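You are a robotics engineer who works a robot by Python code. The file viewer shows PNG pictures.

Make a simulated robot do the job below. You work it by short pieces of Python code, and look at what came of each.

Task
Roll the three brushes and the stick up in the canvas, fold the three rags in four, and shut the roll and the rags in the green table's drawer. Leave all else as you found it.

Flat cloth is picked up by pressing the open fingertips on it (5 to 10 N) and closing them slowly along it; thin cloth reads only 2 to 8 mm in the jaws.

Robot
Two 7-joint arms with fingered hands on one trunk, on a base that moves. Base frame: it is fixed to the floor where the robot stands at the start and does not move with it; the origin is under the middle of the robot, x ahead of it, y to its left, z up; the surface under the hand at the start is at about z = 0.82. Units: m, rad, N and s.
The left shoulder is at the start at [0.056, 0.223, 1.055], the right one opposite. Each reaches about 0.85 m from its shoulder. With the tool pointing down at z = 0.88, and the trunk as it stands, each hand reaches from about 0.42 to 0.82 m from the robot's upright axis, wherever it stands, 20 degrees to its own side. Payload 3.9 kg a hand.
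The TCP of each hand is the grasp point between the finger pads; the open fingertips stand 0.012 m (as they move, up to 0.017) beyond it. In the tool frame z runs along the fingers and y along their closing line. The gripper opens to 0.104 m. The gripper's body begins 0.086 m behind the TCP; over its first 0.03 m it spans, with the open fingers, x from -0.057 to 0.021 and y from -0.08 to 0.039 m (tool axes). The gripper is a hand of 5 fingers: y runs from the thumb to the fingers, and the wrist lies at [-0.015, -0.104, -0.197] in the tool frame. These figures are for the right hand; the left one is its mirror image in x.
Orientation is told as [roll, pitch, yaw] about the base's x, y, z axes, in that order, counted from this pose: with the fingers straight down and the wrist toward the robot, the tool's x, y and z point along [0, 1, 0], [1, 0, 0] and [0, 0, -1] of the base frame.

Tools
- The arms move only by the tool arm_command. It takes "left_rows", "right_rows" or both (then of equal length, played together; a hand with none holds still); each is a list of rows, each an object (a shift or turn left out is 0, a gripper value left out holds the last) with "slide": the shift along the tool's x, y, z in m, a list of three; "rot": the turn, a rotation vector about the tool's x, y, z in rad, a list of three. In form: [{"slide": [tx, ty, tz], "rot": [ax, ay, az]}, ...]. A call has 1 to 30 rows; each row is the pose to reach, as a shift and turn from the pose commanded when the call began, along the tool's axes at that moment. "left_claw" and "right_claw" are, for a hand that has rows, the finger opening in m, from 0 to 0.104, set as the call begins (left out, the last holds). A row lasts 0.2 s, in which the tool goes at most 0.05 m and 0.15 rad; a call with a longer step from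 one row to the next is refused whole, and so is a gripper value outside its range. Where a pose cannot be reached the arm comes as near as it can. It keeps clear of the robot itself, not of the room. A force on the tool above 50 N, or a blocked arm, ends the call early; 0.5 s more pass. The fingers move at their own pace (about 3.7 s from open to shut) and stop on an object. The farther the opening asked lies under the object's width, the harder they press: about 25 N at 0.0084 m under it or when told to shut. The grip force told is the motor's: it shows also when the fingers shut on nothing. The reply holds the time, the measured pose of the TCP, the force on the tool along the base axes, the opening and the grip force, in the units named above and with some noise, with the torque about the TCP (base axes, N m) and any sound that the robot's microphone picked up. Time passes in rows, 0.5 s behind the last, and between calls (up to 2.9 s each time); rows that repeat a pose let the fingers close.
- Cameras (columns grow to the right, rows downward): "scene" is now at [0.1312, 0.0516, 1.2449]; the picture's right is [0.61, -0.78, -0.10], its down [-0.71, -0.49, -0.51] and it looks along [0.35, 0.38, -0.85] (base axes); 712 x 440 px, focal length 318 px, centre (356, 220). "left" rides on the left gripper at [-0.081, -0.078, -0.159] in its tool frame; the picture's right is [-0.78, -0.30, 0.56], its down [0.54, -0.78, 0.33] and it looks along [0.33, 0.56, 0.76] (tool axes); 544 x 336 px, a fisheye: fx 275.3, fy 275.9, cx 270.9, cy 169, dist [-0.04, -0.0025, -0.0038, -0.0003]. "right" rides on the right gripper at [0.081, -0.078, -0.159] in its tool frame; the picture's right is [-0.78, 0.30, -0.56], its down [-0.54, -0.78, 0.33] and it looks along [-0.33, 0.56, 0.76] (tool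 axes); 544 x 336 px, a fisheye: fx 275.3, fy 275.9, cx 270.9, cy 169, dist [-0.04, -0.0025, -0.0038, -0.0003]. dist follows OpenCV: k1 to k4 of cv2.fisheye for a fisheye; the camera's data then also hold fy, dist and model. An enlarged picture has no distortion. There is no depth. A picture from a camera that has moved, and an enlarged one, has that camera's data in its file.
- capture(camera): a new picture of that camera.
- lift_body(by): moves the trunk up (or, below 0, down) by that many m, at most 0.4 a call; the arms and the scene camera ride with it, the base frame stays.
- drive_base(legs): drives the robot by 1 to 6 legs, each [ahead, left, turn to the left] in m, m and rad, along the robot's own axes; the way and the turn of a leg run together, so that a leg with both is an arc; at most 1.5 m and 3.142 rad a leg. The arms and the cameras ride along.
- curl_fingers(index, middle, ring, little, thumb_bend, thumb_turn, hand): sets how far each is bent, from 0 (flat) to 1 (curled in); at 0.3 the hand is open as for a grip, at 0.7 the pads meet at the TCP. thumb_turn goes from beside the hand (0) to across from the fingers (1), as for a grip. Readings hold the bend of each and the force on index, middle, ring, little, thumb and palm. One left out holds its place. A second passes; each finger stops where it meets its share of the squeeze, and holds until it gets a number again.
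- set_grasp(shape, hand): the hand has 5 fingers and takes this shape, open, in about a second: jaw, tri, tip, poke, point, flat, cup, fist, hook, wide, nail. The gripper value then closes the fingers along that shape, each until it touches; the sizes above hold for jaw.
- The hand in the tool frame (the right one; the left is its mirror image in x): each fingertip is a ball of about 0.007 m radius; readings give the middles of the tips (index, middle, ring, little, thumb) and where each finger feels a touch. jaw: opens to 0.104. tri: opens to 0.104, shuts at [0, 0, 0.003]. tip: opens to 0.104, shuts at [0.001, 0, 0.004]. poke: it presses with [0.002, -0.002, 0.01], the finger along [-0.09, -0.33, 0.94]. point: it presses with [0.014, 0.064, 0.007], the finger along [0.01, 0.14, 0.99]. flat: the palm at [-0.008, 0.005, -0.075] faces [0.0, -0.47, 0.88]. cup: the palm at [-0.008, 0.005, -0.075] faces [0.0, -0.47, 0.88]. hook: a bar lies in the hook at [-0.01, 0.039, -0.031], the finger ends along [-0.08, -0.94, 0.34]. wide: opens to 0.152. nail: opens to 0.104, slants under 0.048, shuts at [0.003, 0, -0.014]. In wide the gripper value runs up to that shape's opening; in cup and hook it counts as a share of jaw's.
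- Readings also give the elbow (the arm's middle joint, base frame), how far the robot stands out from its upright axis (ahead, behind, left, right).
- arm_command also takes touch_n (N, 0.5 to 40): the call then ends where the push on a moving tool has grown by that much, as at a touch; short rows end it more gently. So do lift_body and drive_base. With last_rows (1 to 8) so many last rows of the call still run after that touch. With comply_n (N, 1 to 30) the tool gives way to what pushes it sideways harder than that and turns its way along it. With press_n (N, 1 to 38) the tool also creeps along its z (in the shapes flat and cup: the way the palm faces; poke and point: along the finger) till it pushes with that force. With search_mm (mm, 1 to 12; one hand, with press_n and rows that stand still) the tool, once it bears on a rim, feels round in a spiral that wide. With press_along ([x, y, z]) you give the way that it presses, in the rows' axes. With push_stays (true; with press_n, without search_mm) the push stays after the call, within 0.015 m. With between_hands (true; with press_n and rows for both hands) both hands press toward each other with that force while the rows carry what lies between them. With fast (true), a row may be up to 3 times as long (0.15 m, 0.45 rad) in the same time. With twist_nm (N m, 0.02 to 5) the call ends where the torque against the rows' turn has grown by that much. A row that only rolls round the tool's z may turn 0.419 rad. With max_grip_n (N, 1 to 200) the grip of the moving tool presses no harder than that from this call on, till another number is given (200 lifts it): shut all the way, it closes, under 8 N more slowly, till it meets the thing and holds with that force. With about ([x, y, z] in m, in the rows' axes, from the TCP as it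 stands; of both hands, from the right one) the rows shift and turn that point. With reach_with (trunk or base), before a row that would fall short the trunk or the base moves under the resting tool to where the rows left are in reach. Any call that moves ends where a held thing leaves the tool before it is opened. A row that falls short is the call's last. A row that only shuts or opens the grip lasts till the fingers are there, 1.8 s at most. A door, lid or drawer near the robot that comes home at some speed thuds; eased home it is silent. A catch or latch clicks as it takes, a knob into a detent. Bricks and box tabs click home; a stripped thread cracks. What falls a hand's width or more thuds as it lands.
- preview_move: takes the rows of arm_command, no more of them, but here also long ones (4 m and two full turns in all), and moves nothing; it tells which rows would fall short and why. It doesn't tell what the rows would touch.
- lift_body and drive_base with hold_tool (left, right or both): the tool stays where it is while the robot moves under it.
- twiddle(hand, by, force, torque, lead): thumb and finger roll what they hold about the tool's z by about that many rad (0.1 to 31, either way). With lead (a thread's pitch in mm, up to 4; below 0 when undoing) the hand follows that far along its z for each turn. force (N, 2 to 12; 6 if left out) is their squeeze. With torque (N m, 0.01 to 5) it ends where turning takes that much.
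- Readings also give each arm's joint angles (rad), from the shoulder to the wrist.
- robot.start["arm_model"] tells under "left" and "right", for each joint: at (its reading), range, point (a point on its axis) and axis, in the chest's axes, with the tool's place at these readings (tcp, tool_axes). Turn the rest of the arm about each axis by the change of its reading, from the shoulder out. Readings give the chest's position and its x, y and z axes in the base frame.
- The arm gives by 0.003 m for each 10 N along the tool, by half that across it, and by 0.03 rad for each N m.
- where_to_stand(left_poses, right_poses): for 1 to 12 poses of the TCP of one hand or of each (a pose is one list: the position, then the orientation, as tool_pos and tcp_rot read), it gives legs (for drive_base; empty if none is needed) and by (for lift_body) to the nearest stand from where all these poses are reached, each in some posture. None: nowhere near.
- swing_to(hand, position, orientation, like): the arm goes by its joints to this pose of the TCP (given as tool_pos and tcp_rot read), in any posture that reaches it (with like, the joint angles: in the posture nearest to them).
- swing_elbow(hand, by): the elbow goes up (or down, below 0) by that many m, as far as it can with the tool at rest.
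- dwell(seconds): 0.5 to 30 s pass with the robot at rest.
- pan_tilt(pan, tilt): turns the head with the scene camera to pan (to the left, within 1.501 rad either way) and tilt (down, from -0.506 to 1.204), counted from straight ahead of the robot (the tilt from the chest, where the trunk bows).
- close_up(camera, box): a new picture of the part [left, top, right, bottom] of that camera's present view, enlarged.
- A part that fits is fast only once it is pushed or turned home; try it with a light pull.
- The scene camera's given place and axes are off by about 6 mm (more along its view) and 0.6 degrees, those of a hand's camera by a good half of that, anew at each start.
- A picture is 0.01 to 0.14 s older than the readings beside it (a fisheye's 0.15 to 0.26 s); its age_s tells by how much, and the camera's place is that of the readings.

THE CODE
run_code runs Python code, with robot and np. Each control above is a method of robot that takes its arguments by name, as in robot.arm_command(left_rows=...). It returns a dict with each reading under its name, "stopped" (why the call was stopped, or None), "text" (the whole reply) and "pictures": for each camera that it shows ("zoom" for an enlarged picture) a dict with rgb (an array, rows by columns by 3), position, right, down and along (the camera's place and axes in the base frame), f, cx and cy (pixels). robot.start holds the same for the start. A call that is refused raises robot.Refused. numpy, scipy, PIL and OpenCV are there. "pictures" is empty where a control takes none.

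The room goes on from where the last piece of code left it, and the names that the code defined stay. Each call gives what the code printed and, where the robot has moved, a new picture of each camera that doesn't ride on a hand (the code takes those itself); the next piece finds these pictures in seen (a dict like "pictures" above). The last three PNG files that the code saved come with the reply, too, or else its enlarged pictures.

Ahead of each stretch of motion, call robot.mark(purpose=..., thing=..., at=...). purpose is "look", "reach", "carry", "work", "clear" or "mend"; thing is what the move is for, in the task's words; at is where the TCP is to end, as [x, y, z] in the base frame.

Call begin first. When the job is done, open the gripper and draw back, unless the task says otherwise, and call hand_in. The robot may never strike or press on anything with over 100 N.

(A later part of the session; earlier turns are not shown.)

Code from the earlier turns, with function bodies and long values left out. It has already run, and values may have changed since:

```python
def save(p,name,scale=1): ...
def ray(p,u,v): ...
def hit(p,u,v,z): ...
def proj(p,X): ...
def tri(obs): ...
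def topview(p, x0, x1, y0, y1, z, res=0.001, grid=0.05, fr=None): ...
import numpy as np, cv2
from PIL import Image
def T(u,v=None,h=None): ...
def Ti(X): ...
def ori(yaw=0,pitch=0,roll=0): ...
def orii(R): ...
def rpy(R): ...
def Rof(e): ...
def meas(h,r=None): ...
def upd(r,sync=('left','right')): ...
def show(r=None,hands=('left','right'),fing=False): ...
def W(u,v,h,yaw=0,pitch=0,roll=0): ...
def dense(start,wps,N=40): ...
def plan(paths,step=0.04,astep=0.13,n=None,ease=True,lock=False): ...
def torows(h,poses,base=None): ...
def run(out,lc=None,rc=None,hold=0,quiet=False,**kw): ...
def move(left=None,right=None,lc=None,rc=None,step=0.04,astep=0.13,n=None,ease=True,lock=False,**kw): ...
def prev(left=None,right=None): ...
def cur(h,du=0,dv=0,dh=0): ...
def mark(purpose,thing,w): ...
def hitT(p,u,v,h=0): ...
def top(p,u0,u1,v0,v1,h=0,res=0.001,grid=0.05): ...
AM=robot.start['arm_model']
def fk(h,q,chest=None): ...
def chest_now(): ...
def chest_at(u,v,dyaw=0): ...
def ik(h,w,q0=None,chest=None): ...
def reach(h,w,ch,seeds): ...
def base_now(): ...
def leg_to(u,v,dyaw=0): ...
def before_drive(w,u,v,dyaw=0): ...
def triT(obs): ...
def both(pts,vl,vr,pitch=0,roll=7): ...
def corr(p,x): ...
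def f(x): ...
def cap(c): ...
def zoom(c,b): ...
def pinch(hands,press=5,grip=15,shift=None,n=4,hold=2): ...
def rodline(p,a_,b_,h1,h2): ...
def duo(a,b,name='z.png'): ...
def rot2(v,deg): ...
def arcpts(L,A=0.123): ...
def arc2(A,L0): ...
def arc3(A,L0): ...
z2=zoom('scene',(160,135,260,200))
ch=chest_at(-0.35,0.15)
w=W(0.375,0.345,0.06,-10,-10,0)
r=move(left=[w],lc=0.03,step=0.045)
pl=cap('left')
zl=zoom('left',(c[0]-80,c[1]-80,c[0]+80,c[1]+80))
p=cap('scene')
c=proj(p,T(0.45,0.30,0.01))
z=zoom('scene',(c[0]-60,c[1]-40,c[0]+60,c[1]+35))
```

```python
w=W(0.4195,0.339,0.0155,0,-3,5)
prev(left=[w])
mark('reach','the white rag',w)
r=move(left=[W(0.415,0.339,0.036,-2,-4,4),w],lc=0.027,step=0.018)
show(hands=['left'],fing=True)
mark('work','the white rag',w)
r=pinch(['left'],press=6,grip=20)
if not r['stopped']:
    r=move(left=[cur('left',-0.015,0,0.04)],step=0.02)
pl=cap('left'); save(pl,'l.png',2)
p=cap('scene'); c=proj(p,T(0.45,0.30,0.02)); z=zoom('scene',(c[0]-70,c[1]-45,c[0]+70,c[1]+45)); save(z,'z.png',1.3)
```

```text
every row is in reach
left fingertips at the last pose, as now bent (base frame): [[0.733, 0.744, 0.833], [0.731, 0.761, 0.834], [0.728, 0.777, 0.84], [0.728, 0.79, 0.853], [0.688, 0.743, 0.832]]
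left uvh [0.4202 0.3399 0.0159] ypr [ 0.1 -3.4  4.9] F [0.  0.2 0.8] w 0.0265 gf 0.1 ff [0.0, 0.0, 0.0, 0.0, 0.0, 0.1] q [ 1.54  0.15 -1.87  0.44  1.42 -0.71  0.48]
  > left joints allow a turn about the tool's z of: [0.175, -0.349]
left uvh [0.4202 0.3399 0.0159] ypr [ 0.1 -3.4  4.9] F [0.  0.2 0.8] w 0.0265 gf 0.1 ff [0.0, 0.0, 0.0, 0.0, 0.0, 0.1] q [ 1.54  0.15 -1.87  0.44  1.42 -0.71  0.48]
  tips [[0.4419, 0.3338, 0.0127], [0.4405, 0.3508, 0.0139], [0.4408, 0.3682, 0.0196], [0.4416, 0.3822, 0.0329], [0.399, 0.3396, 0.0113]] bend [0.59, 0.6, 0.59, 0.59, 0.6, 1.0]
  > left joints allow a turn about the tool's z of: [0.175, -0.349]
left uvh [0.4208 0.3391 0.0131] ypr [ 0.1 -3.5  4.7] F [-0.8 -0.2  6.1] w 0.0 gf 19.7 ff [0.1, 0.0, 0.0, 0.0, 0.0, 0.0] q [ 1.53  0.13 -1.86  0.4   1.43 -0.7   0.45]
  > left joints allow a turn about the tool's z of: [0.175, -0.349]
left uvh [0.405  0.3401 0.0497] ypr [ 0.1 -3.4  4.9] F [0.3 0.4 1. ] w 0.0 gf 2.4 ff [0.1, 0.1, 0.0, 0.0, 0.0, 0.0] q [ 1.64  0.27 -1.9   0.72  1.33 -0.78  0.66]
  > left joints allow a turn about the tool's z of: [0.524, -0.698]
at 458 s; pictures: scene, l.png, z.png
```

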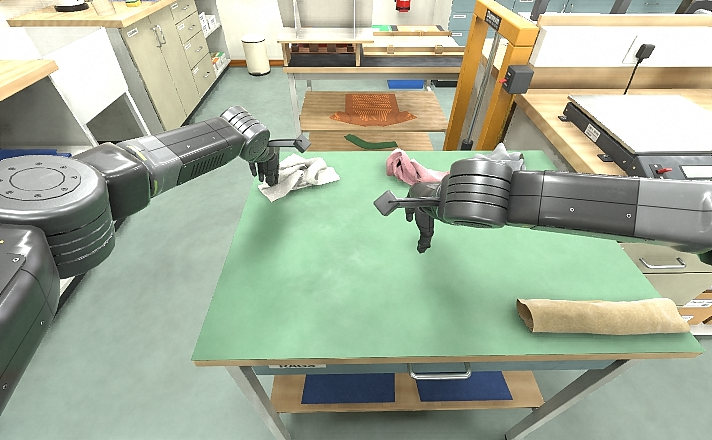

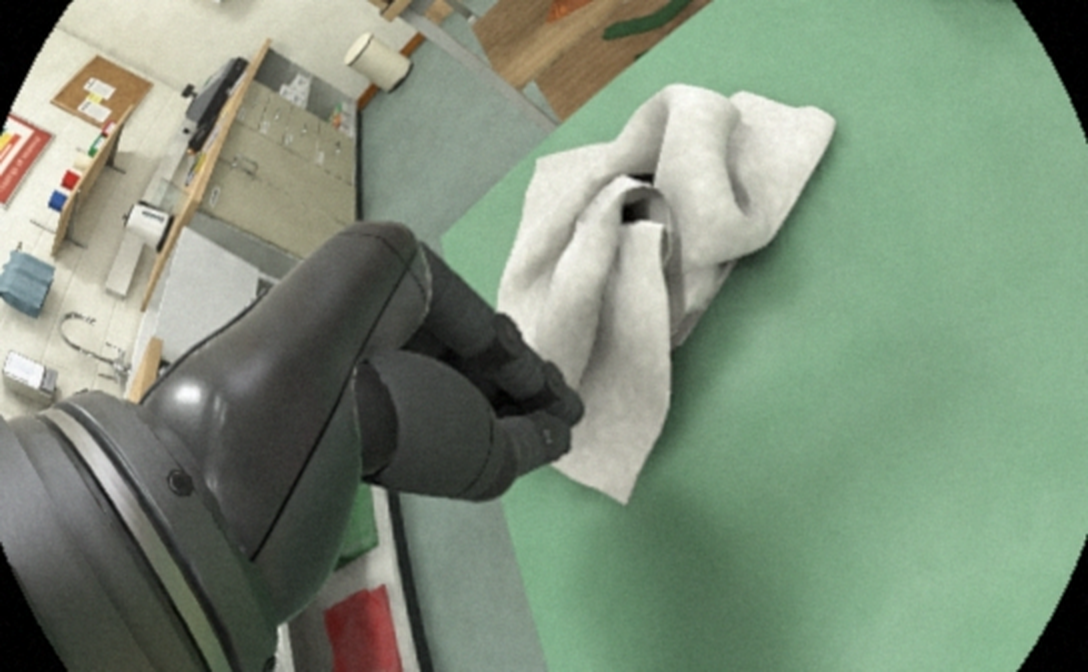

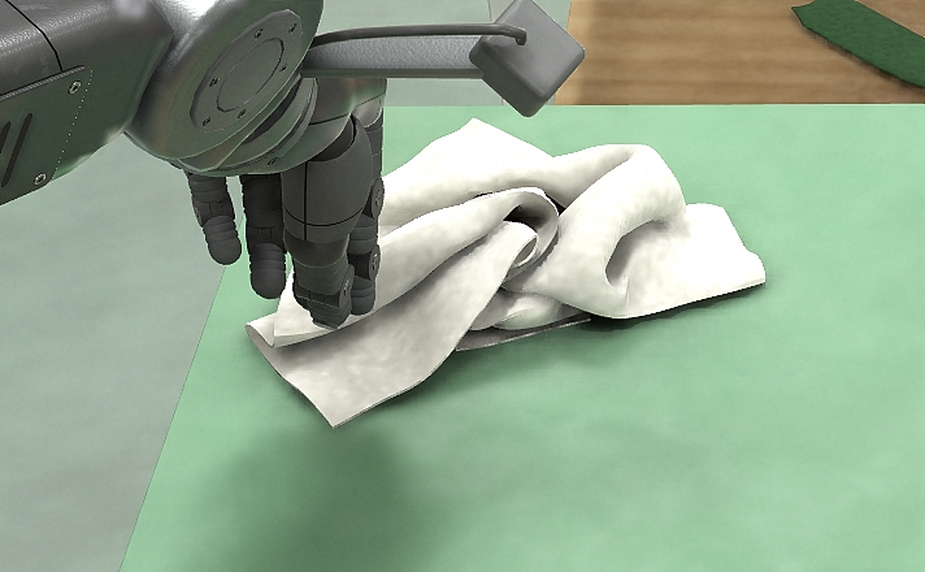

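```python
c=proj(pl,T(0.42,0.33,0.01))
zl=zoom('left',(c[0]-80,c[1]-80,c[0]+80,c[1]+80))
Image.fromarray(np.hstack([top(zl,0.34,0.54,0.2,0.42,0.003,0.0004),top(z,0.34,0.54,0.2,0.42,0.003,0.0004)])).save('t.png')
```

```text
at 458 s; pictures: t.png
```

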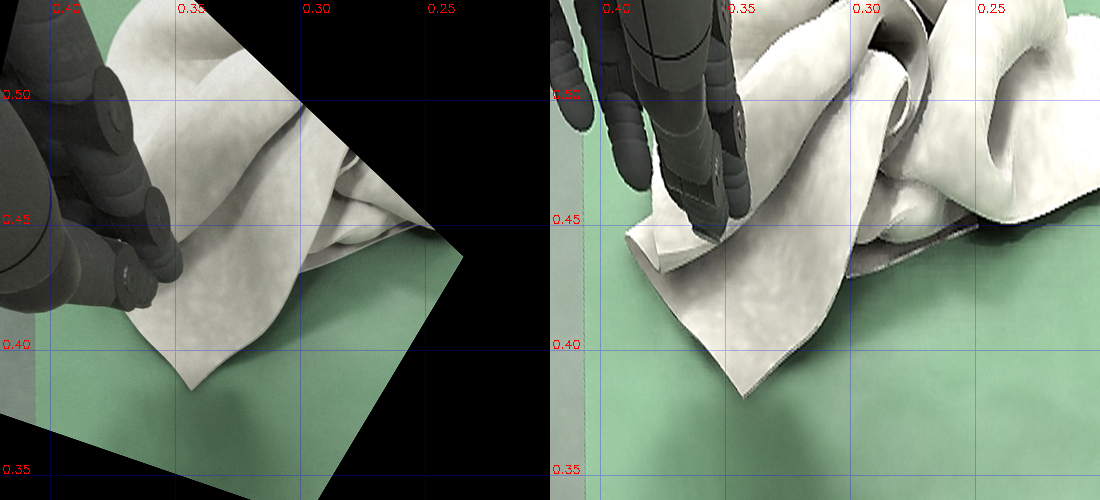

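```python
w=W(0.4185,0.341,0.0155,0,-6,4)
mark('mend','the white rag',w)
r=move(left=[W(0.416,0.341,0.034,0,-6,4),w],lc=0.037,step=0.012)
mark('work','the white rag',w)
r=pinch(['left'],press=8,grip=20)
show(hands=['left'],fing=True)
if not r['stopped']:
    r=move(left=[cur('left',-0.02,0,0.05)],step=0.02)
pl=cap('left'); save(pl,'l.png',2)
p=cap('scene'); c=proj(p,T(0.45,0.30,0.02)); z=zoom('scene',(c[0]-70,c[1]-45,c[0]+70,c[1]+45)); save(z,'z.png',1.3)
```

```text
left uvh [0.4185 0.3412 0.0159] ypr [ 0.1 -5.9  4.1] F [ 0.4 -0.2  1.5] w 0.0372 gf 0.1 ff [0.0, 0.0, 0.1, 0.0, 0.1, 0.0] q [ 1.55  0.22 -1.88  0.59  1.31 -0.67  0.63]
  > left joints allow a turn about the tool's z of: [0.175, -0.524]
left uvh [0.4196 0.3421 0.0126] ypr [ 0.2 -6.1  4.2] F [-0.7  1.1  9. ] w 0.0 gf 19.6 ff [0.1, 0.1, 0.0, 0.0, 0.1, 0.1] q [ 1.54  0.21 -1.87  0.56  1.31 -0.66  0.61]
  > left joints allow a turn about the tool's z of: [0.175, -0.524]
left uvh [0.4196 0.3421 0.0126] ypr [ 0.2 -6.1  4.2] F [-0.7  1.1  9. ] w 0.0 gf 19.6 ff [0.1, 0.1, 0.0, 0.0, 0.1, 0.1] q [ 1.54  0.21 -1.87  0.56  1.31 -0.66  0.61]
  tips [[0.42, 0.3368, 0.0093], [0.4201, 0.3533, 0.0096], [0.4175, 0.3695, 0.0146], [0.4202, 0.3841, 0.0277], [0.4147, 0.3444, 0.009]] bend [0.71, 0.71, 0.72, 0.72, 0.7, 1.0]
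  > left joints allow a turn about the tool's z of: [0.175, -0.524]
left uvh [0.3989 0.3422 0.0575] ypr [ 0.2 -5.9  4.2] F [0.  0.2 0.3] w 0.0 gf 5.7 ff [0.1, 0.1, 0.1, 0.0, 0.0, 0.1] q [ 1.66  0.35 -1.89  0.86  1.21 -0.77  0.79]
  > left joints allow a turn about the tool's z of: [0.698, -0.873]
at 465 s; pictures: scene, l.png, z.png
```

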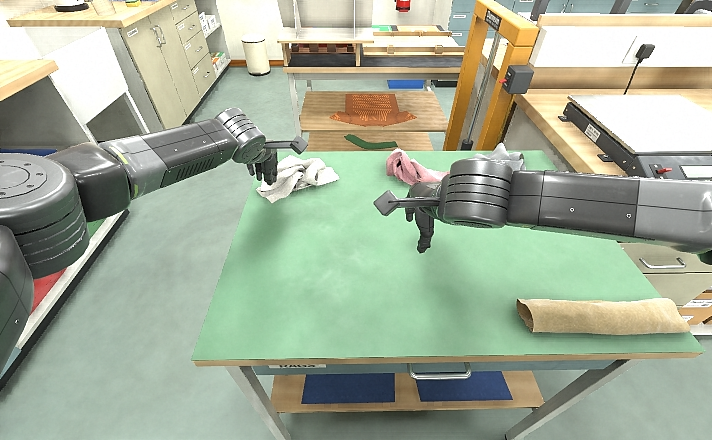

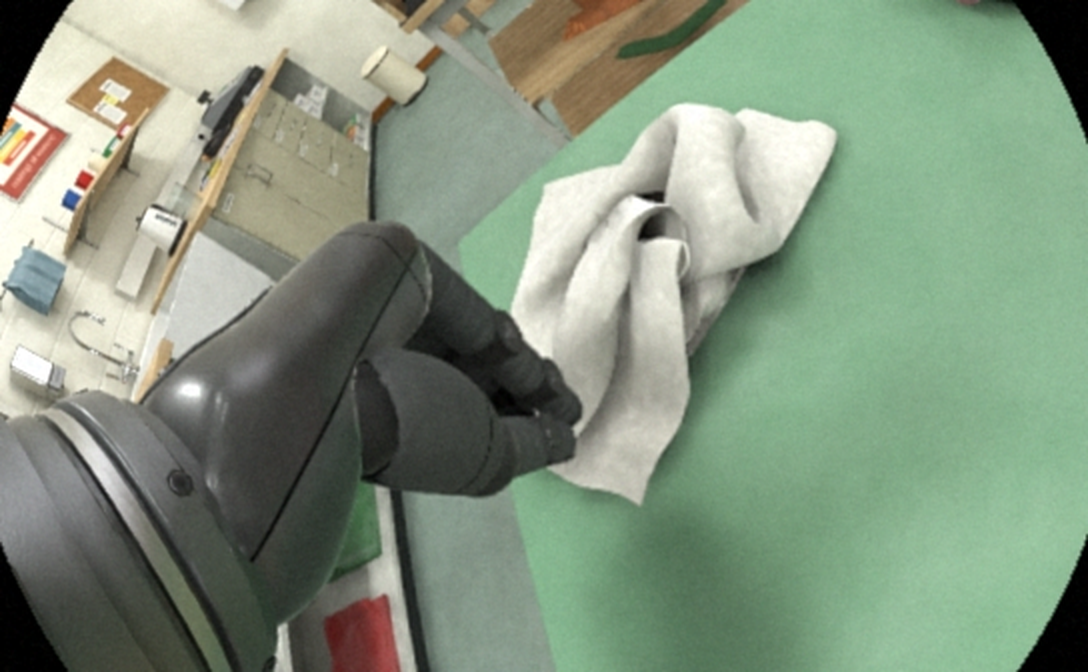

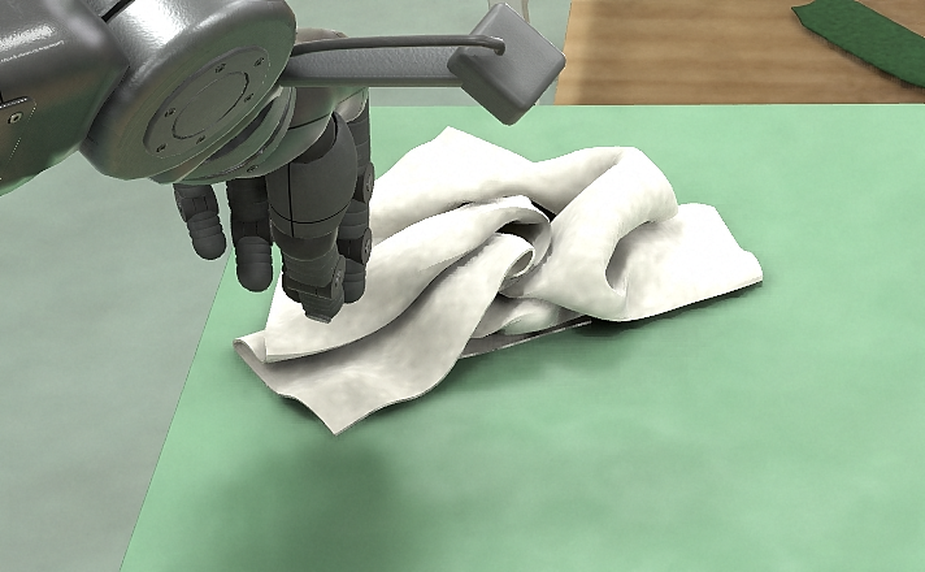

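```python
c=proj(pl,T(0.44,0.33,0.01))
zl=zoom('left',(c[0]-80,c[1]-80,c[0]+80,c[1]+80))
Image.fromarray(np.hstack([top(zl,0.34,0.54,0.2,0.42,0.025,0.0004),top(z,0.34,0.54,0.2,0.42,0.025,0.0004)])).save('t.png')
for w in [W(0.44,0.33,0.02,15,-12,0),W(0.46,0.31,0.025,15,-20,0)]: prev(left=[w])
```

```text
every row is in reach
left fingertips at the last pose, as now bent (base frame): [[0.739, 0.735, 0.837], [0.732, 0.75, 0.837], [0.725, 0.765, 0.841], [0.719, 0.78, 0.853], [0.728, 0.738, 0.836]]
every row is in reach
left fingertips at the last pose, as now bent (base frame): [[0.762, 0.718, 0.843], [0.755, 0.734, 0.842], [0.747, 0.748, 0.846], [0.74, 0.762, 0.858], [0.751, 0.721, 0.841]]
at 465 s; pictures: scene, t.png
```

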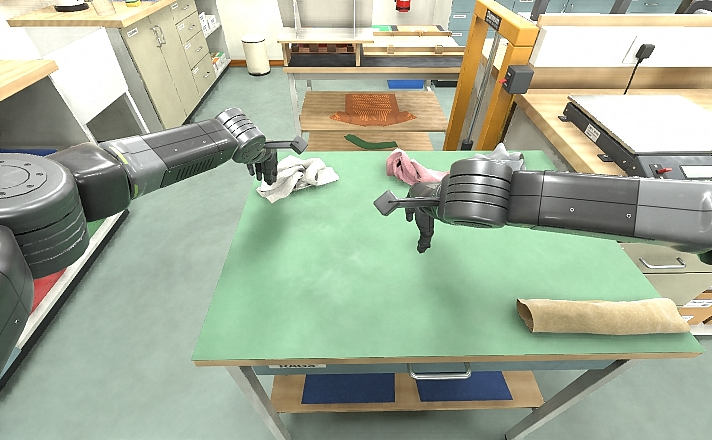

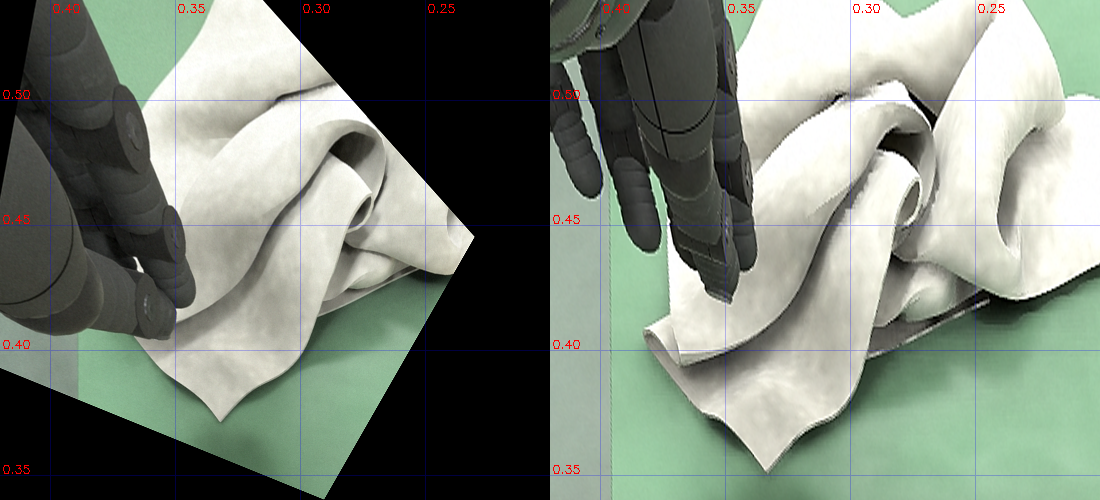

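```python
w=W(0.447,0.329,0.020,25,-10,0)
prev(left=[w])
mark('mend','the white rag',w)
r=move(left=[W(0.44,0.328,0.058,20,-10,1),w],lc=0.05,step=0.014)
r=move(left=[cur('left')],lc=0.0,max_grip_n=20,n=1,hold=2,ease=False)
if not r['stopped']:
    mark('carry','the white rag',W(0.22,0.24,0.36))
    r=move(left=[cur('left',-0.02,0,0.06)],step=0.025)
    if r['left_finger_force']>6:
        r=move(left=[W(0.33,0.29,0.2,5,-28,-5),W(0.22,0.24,0.37,-10,-45,-10)],right=[W(0.12,-0.03,0.12,10,-8,25)],step=0.045)
p=cap('scene'); save(p,'s.png',2)
duo(cap('left'),cap('right'),'d.png')
```

```text
left hand would fall short: row 1 (row 1: the arm is stretched; short by 0.012 m and 0.087 rad; the last pose is in reach with the trunk moved by -0.15 m; with reach_with the robot looks for a place from which the rows are in reach)
left fingertips at the last pose, as now bent (base frame): [[0.747, 0.736, 0.837], [0.737, 0.75, 0.837], [0.728, 0.763, 0.84], [0.72, 0.777, 0.853], [0.735, 0.737, 0.836]]
left uvh [0.4422 0.3273 0.0499] ypr [20.9 -9.8  0.6] F [0.  0.8 0.3] w 0.0481 gf 0.0 ff [0.0, 0.1, 0.0, 0.0, 0.1, 0.1] q [ 1.53 -0.04 -1.84  0.18  1.19 -0.8   0.89]
  > left hand out of reach, approached as far as the arm can: row 6 (row 6: the arm is stretched; short by 0.012 m and 0.035 rad)
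  > left joints allow a turn about the tool's z of: [0.524, 0.0]
left uvh [0.4423 0.3273 0.0501] ypr [20.9 -9.8  0.7] F [0.1 0.4 0.4] w 0.0 gf 3.1 ff [0.1, 0.0, 0.0, 0.0, 0.1, 0.0] q [ 1.53 -0.04 -1.84  0.18  1.19 -0.8   0.89]
  > left joints allow a turn about the tool's z of: [0.524, 0.0]
left uvh [0.4211 0.3278 0.1106] ypr [20.9 -9.9  0.6] F [0.  0.3 0.4] w 0.0 gf 3.4 ff [0.0, 0.0, 0.0, 0.0, 0.1, 0.1] q [ 1.74  0.19 -1.95  0.71  1.15 -0.95  1.16]
  > left joints allow a turn about the tool's z of: [0.873, -0.349]
at 471 s; pictures: scene, s.png, d.png
```

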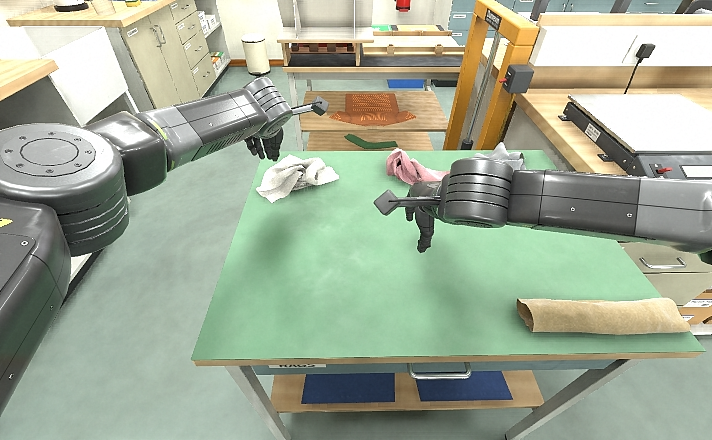

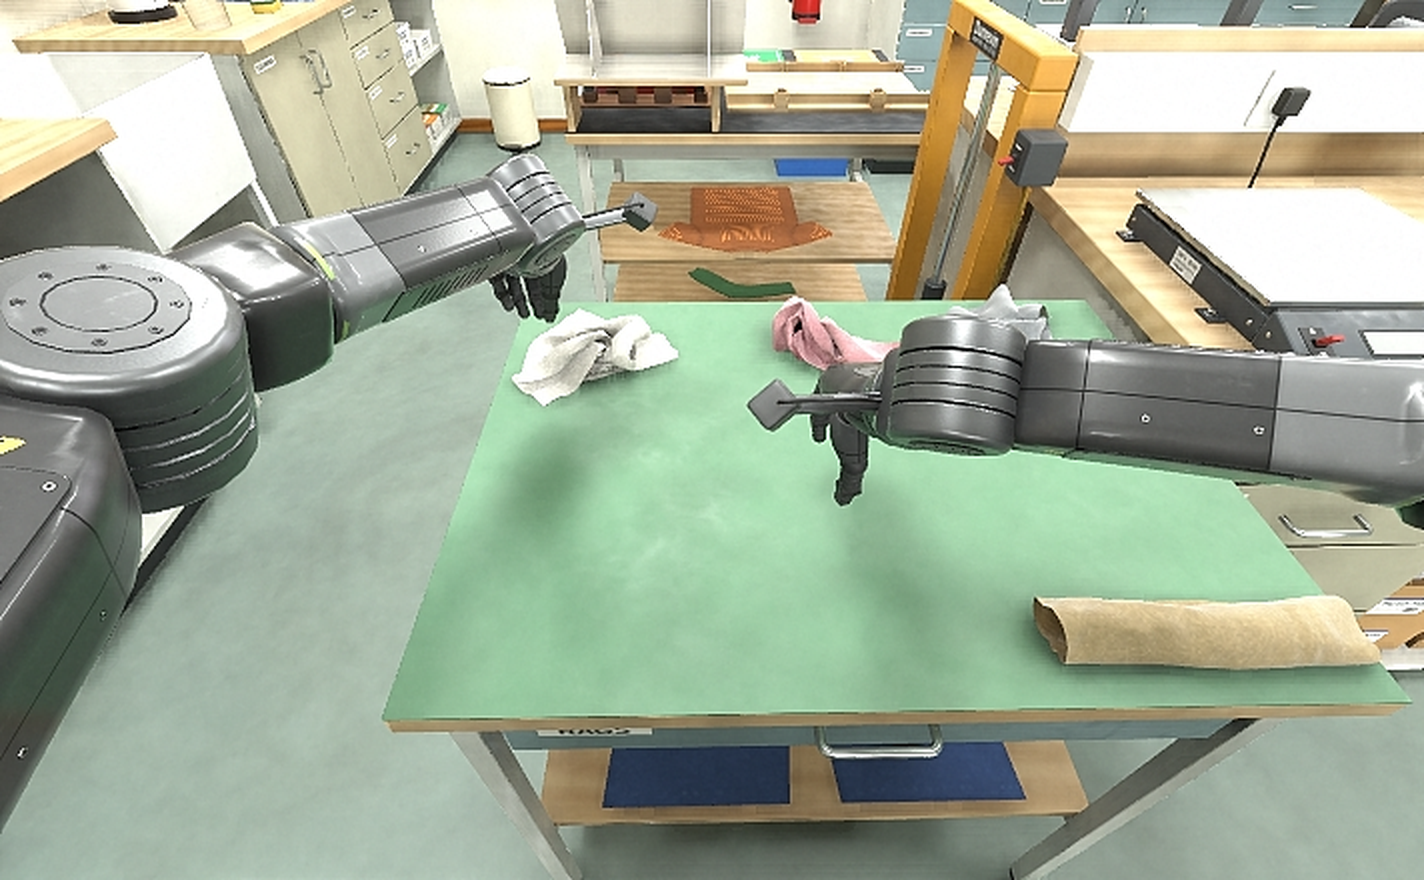

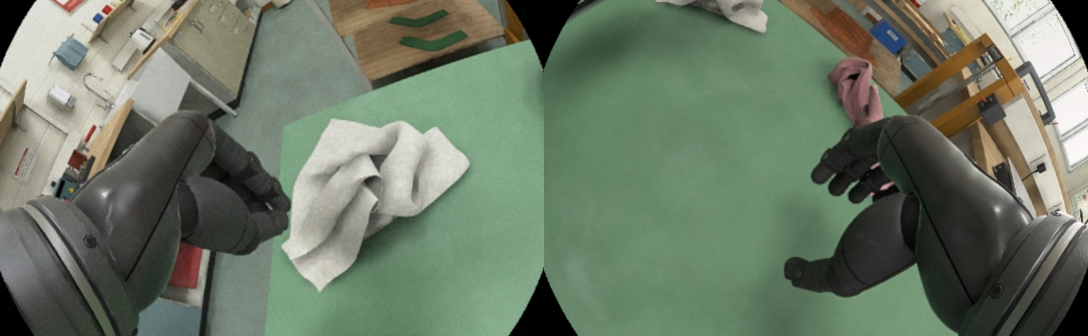

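```python
def reach_ok(left=None,right=None,verbose=True):
    a={h+'_rows':torows(h,w) for h,w in(('left',left),('right',right)) if w}
    t=robot.preview_move(**a)['text']; good=t.startswith('every row is in reach')
    if not good and verbose: print('PREVIEW:',t[:700])
    return good
class Halt(Exception): pass
def go(left=None,right=None,**kw):
    if not reach_ok(left,right): raise Halt('out of reach')
    r=move(left=left,right=right,**kw)
    if r['stopped'] or 'out of reach' in r['text']: raise Halt(str(r['stopped']))
    return r
w=W(0.440,0.334,0.0205,14,-13,0)
mark('mend','the white rag',w)
r=go(left=[W(0.43,0.333,0.06,15,-13,0),w],lc=0.05,step=0.018)
r=move(left=[cur('left')],lc=0.0,max_grip_n=20,n=1,hold=2,ease=False)
mark('carry','the white rag',W(0.22,0.24,0.36))
r=go(left=[cur('left',-0.02,0,0.06)],step=0.025)
p=cap('scene'); save(p,'s.png',2)
duo(cap('left'),cap('right'),'d.png')
```

```text
left uvh [0.4396 0.3347 0.0203] ypr [ 14.  -12.7   0.2] F [ 0.3 -0.2  1.3] w 0.0502 gf 0.0 ff [0.0, 0.0, 0.1, 0.1, 0.0, 0.0] q [ 1.53  0.14 -1.93  0.51  1.08 -0.68  1.07]
  > left joints allow a turn about the tool's z of: [0.349, -0.175]
left uvh [0.4396 0.3345 0.0205] ypr [ 14.  -12.7   0.2] F [0.1 0.1 2.2] w 0.0 gf 20.4 ff [0.0, 0.0, 0.0, 0.0, 0.0, 0.1] q [ 1.54  0.14 -1.93  0.51  1.08 -0.68  1.07]
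  > left joints allow a turn about the tool's z of: [0.349, -0.175]
left uvh [0.4195 0.3344 0.0798] ypr [ 14.  -12.7   0.2] F [0.3 0.4 0.4] w 0.0 gf 19.6 ff [0.0, 0.0, 0.0, 0.0, 0.0, 0.0] q [ 1.7   0.28 -1.98  0.85  1.05 -0.81  1.22]
  > left joints allow a turn about the tool's z of: [0.524, -0.524]
at 479 s; pictures: scene, s.png, d.png
```

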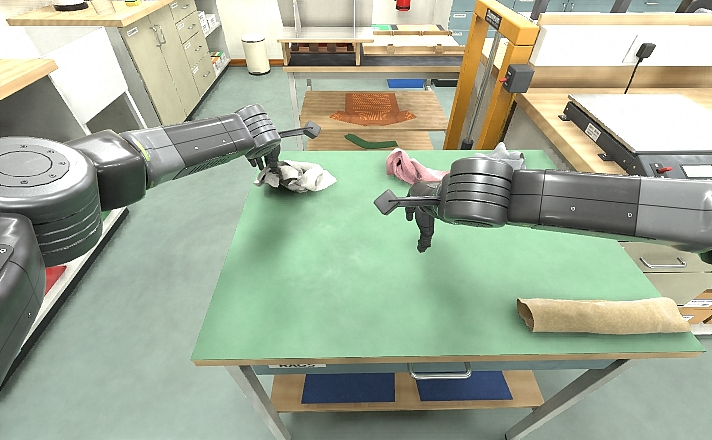

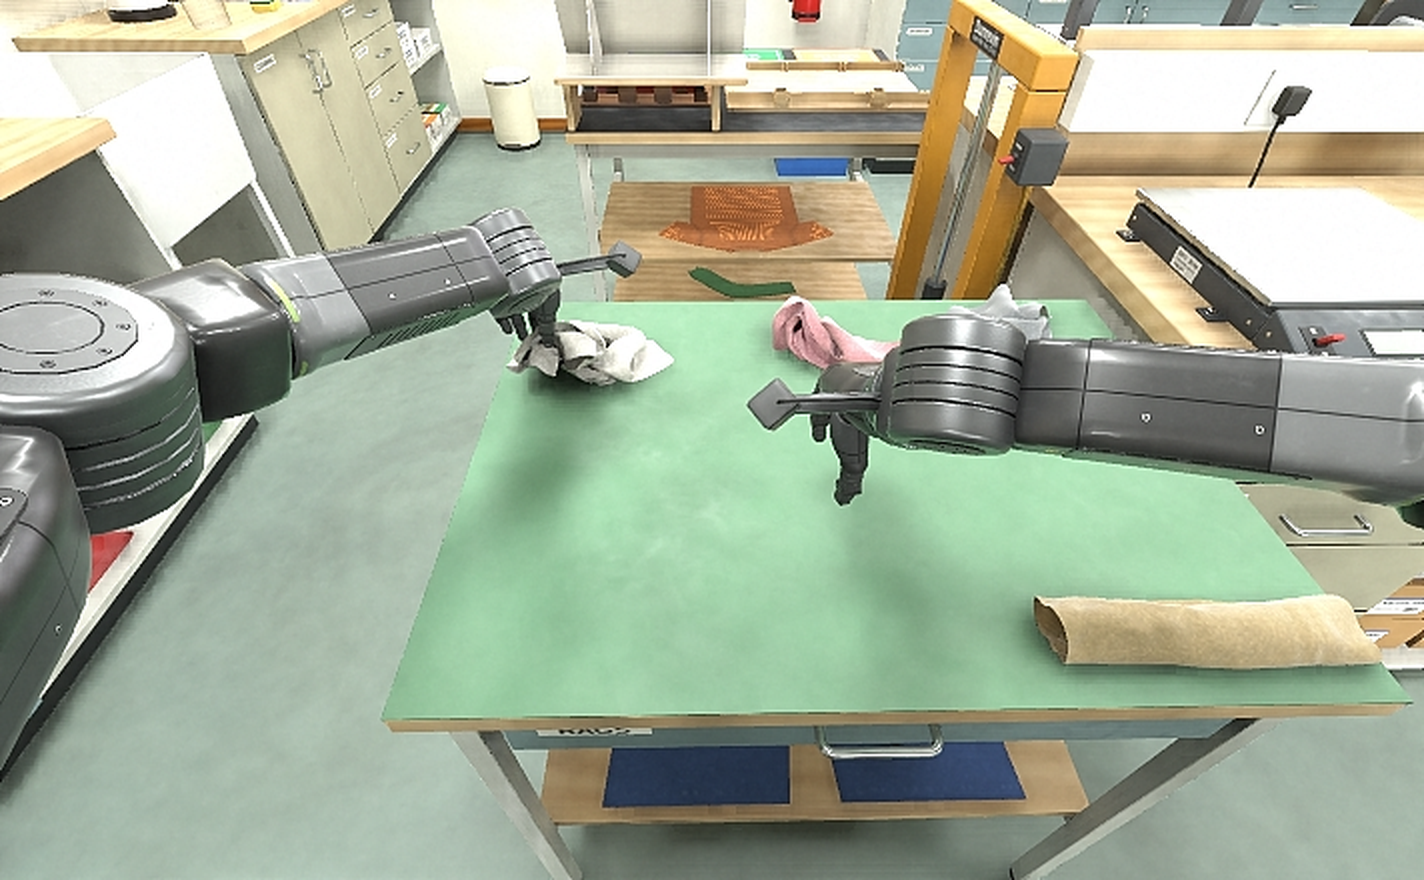

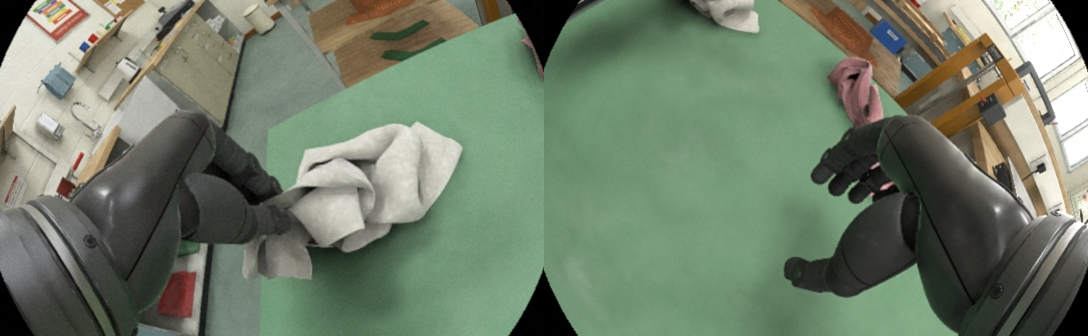

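```python
mark('carry','the white rag',W(0.22,0.24,0.39))
r=go(left=[W(0.34,0.29,0.22,5,-28,-5),W(0.22,0.24,0.39,-10,-45,-10)],right=[W(0.17,0.04,0.11,12,-8,45)],rc=0.045,step=0.045)
robot.dwell(seconds=0.5)
p=cap('scene'); save(p,'s.png',2)
duo(cap('left'),cap('right'),'d.png')
```

```text
Traceback (most recent call last):
  File "code114", line 2, in <module>
    r=go(left=[W(0.34,0.29,0.22,5,-28,-5),W(0.22,0.24,0.39,-10,-45,-10)],right=[W(0.17,0.04,0.11,12,-8,45)],rc=0.045,step=0.045)
  File "code113", line 8, in go
    if not reach_ok(left,right): raise Halt('out of reach')
           ~~~~~~~~^^^^^^^^^^^^
  File "code113", line 3, in reach_ok
    t=robot.preview_move(**a)['text']; good=t.startswith('every row is in reach')
      ~~~~~~~~~~~~~~~~~~^^^^^
Refused: give rows for one hand, or as many for the one as for the other
at 479 s; pictures: none, as the robot has not moved
```

```python
def reach_ok(left=None,right=None,verbose=True):
    paths={h:w for h,w in(('left',left),('right',right)) if w}
    out=plan(paths,step=0.08,astep=0.3,ease=False)
    a={h+'_rows':torows(h,v[:30]) for h,v in out.items()}
    t=robot.preview_move(**a)['text']; good=t.startswith('every row is in reach')
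    if not good and verbose: print('PREVIEW:',t[:700])
    return good
mark('carry','the white rag',W(0.22,0.24,0.39))
r=go(left=[W(0.34,0.29,0.22,5,-28,-5),W(0.22,0.24,0.39,-10,-45,-10)],right=[W(0.17,0.04,0.11,12,-8,45)],rc=0.045,step=0.045)
p=cap('scene'); save(p,'s.png',2)
duo(cap('left'),cap('right'),'d.png')
```

```text
left uvh [0.219  0.2396 0.3898] ypr [ -9.7 -45.1 -10. ] F [ 0.2 -0.   0.5] w 0.0 gf 20.0 ff [0.0, 0.0, 0.1, 0.1, 0.0, 0.0] q [ 2.26  0.81 -1.83  2.04  0.62 -0.88  1.6 ]
right uvh [0.1702 0.0385 0.1098] ypr [11.9 -7.9 44.9] F [-0.  -0.3 -0.2] w 0.0445 gf 0.0 ff [0.0, 0.0, 0.1, 0.0, 0.0, 0.1] q [ 1.49  1.02 -1.65  1.85 -1.51  0.32 -2.44]
  > left joints allow a turn about the tool's z of: [0.873, -2.094]
  > right joints allow a turn about the tool's z of: [0.0, 0.0]
at 485 s; pictures: scene, s.png, d.png
```

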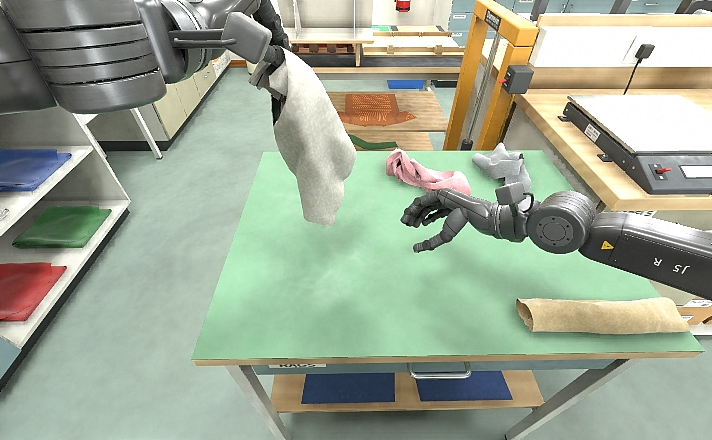

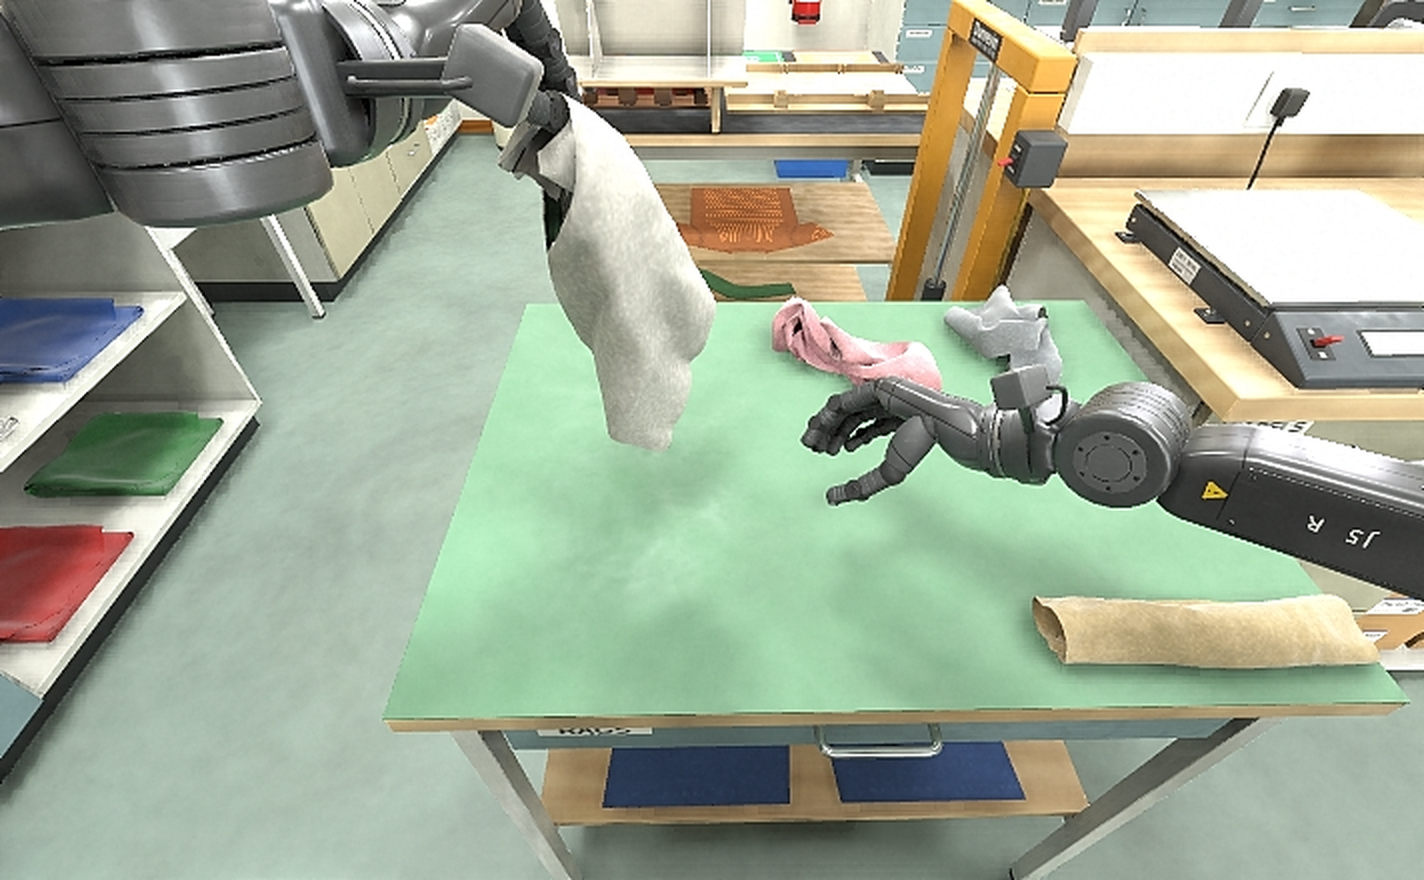

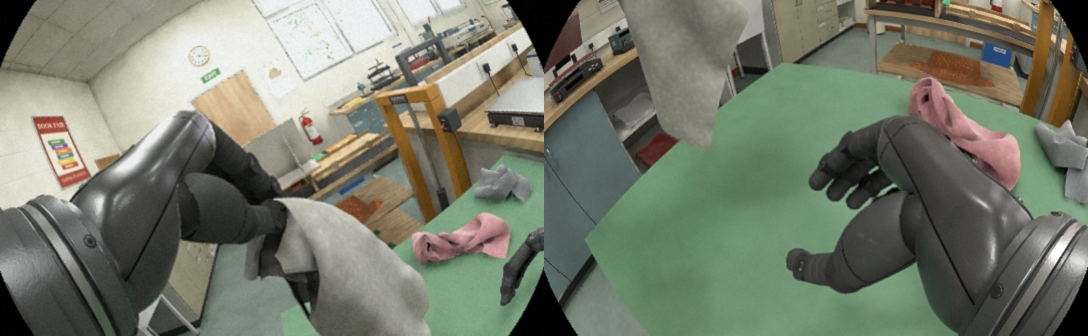

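```python
z=zoom('scene',(230,30,400,250)); 
zr=zoom('right',(60,0,260,190))
def side(ims,name,h=700):
    o=[np.array(Image.fromarray(i['rgb'] if isinstance(i,dict) else i).resize((int(round((i['rgb'] if isinstance(i,dict) else i).shape[1]*h/(i['rgb'] if isinstance(i,dict) else i).shape[0])),h),Image.LANCZOS)) for i in ims]
    Image.fromarray(np.hstack(o)).save(name); print([ (x.shape[1], round(h/(i['rgb'] if isinstance(i,dict) else i).shape[0],3)) for x,i in zip(o,ims)])
side([z,zr],'d.png',880)
zl=zoom('left',(200,150,460,336)); save(zl,'l.png',1.3)
print(z['rgb'].shape,zr['rgb'].shape)
```

```text
[(1424, 2.0), (880, 1.618)]
(440, 712, 3) (544, 544, 3)
at 485 s; pictures: l.png
```

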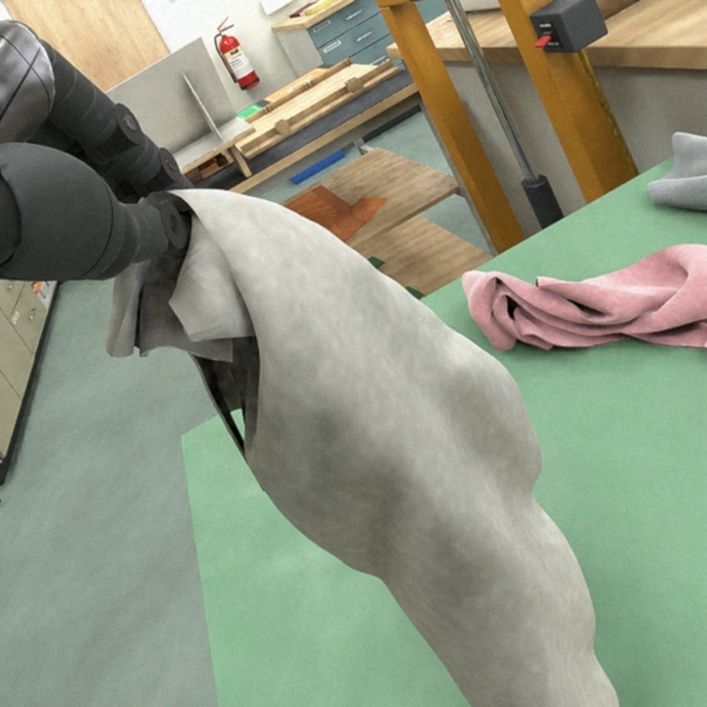

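```python
save(z,'z.png',2); save(zr,'r.png',1.5)
```

```text
at 485 s; pictures: z.png, r.png
```

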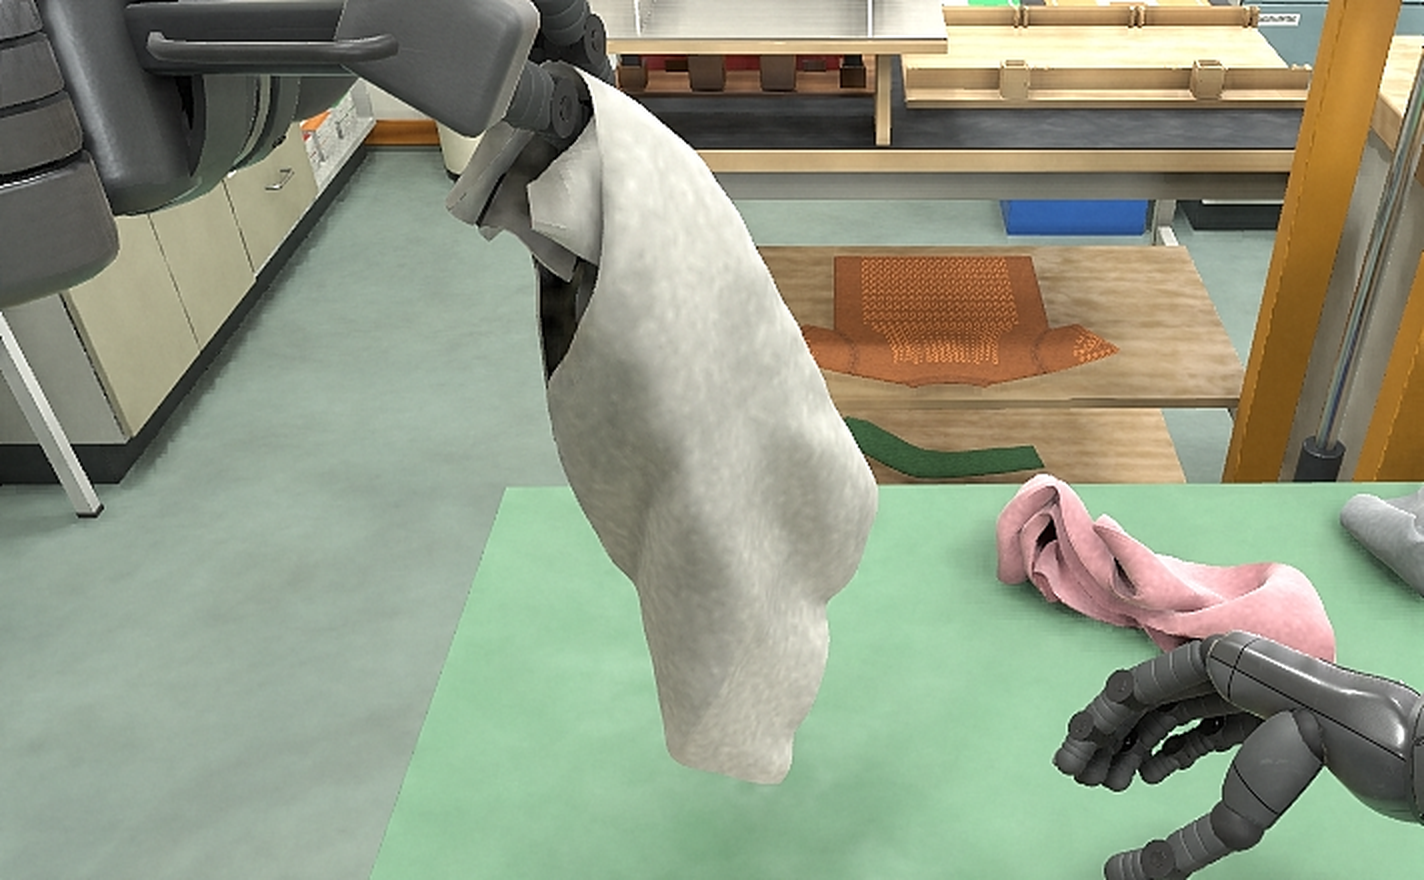

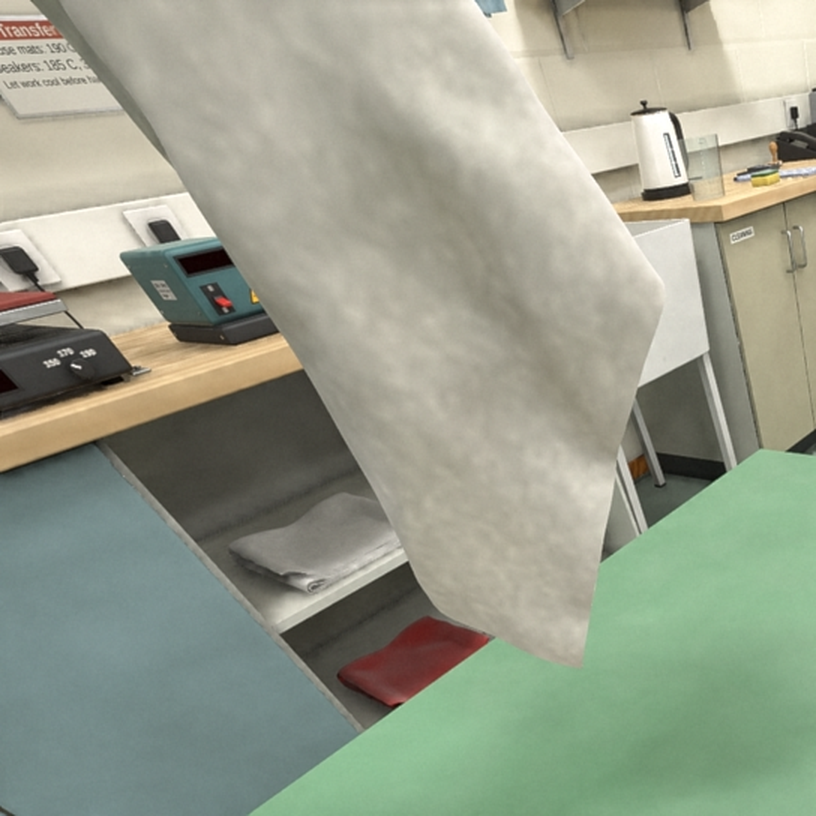

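```python
print(triT([(z,672/2,755/2),(zr,440/1.5,612/1.5)]))
print(triT([(z,783/2,781/2),(zr,580/1.5,665/1.5)]))
print(triT([(z,877/2,490/2),(zr,663/1.5,292/1.5)]))
for y,pi,ro in [(0,0,60),(15,0,60),(25,0,60),(35,0,70),(-20,0,60),(0,0,80),(20,-20,70),(30,-30,60),(-30,0,45)]:
    q,e=ik('right',W(0.23,0.2,0.13,y,pi,ro)); print(y,pi,ro,np.round(q,2),round(e,4))
```

```text
(array([0.1795, 0.2274, 0.1362]), [0.0009, 0.0009])
(array([0.1972, 0.1815, 0.1061]), [0.0015, 0.0015])
(array([0.2554, 0.1377, 0.2265]), [0.0031, 0.0031])
0 0 60 [ 1.22  0.53 -1.27  1.63 -2.22  0.52 -1.59] 0.0001
15 0 60 [ 1.38  0.52 -1.46  1.41 -1.23  0.42 -2.52] 0.0
25 0 60 [ 1.31  0.43 -1.29  1.22 -1.03  0.69 -2.89] 0.0001
35 0 70 [ 1.01  0.09 -0.44  0.97 -1.55  1.29 -2.97] 0.0095
-20 0 60 [ 1.06  0.44 -1.13  1.8  -2.83  0.93 -1.07] 0.0014
0 0 80 [ 1.38  0.57 -1.69  1.56 -1.12 -0.16 -2.34] 0.0001
20 -20 70 [ 0.79  0.24 -0.55  1.39 -1.57  0.78 -2.97] 0.0207
30 -30 60 [ 1.67  0.37 -2.19  1.18 -2.22 -0.74 -1.54] 0.0001
-30 0 45 [ 1.38  0.35 -1.42  1.77 -2.7   1.29 -0.88] 0.0001
at 485 s; pictures: none, as the robot has not moved
```

```python
def back(w,d): return (w[0]-w[1][:,2]*d,w[1])
w=W(0.202,0.191,0.124,16,0,60)
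mark('reach','the white rag',w)
r=go(right=[back(w,0.06),w],rc=0.058,step=0.03)
a=cap('right')
r=move(right=[cur('right')],rc=0.0,max_grip_n=20,n=1,hold=2,ease=False)
b=cap('right')
duo(a,b,'d.png')
```

```text
right uvh [0.2013 0.1919 0.1252] ypr [16.2 -0.1 60. ] F [-0.1  0.3  0. ] w 0.0582 gf 0.1 ff [0.0, 0.0, 0.0, 0.0, 0.0, 0.0] q [ 1.44  0.6  -1.57  1.54 -1.18  0.34 -2.52]
  > right joints allow a turn about the tool's z of: [2.269, -0.175]
right uvh [0.2014 0.192  0.125 ] ypr [16.2 -0.1 60. ] F [-0.2  0.2  0.2] w 0.0 gf 20.3 ff [0.0, 0.0, 0.0, 0.0, 0.0, 0.0] q [ 1.44  0.6  -1.57  1.54 -1.18  0.34 -2.52]
  > right joints allow a turn about the tool's z of: [2.269, -0.175]
at 491 s; pictures: scene, d.png
```

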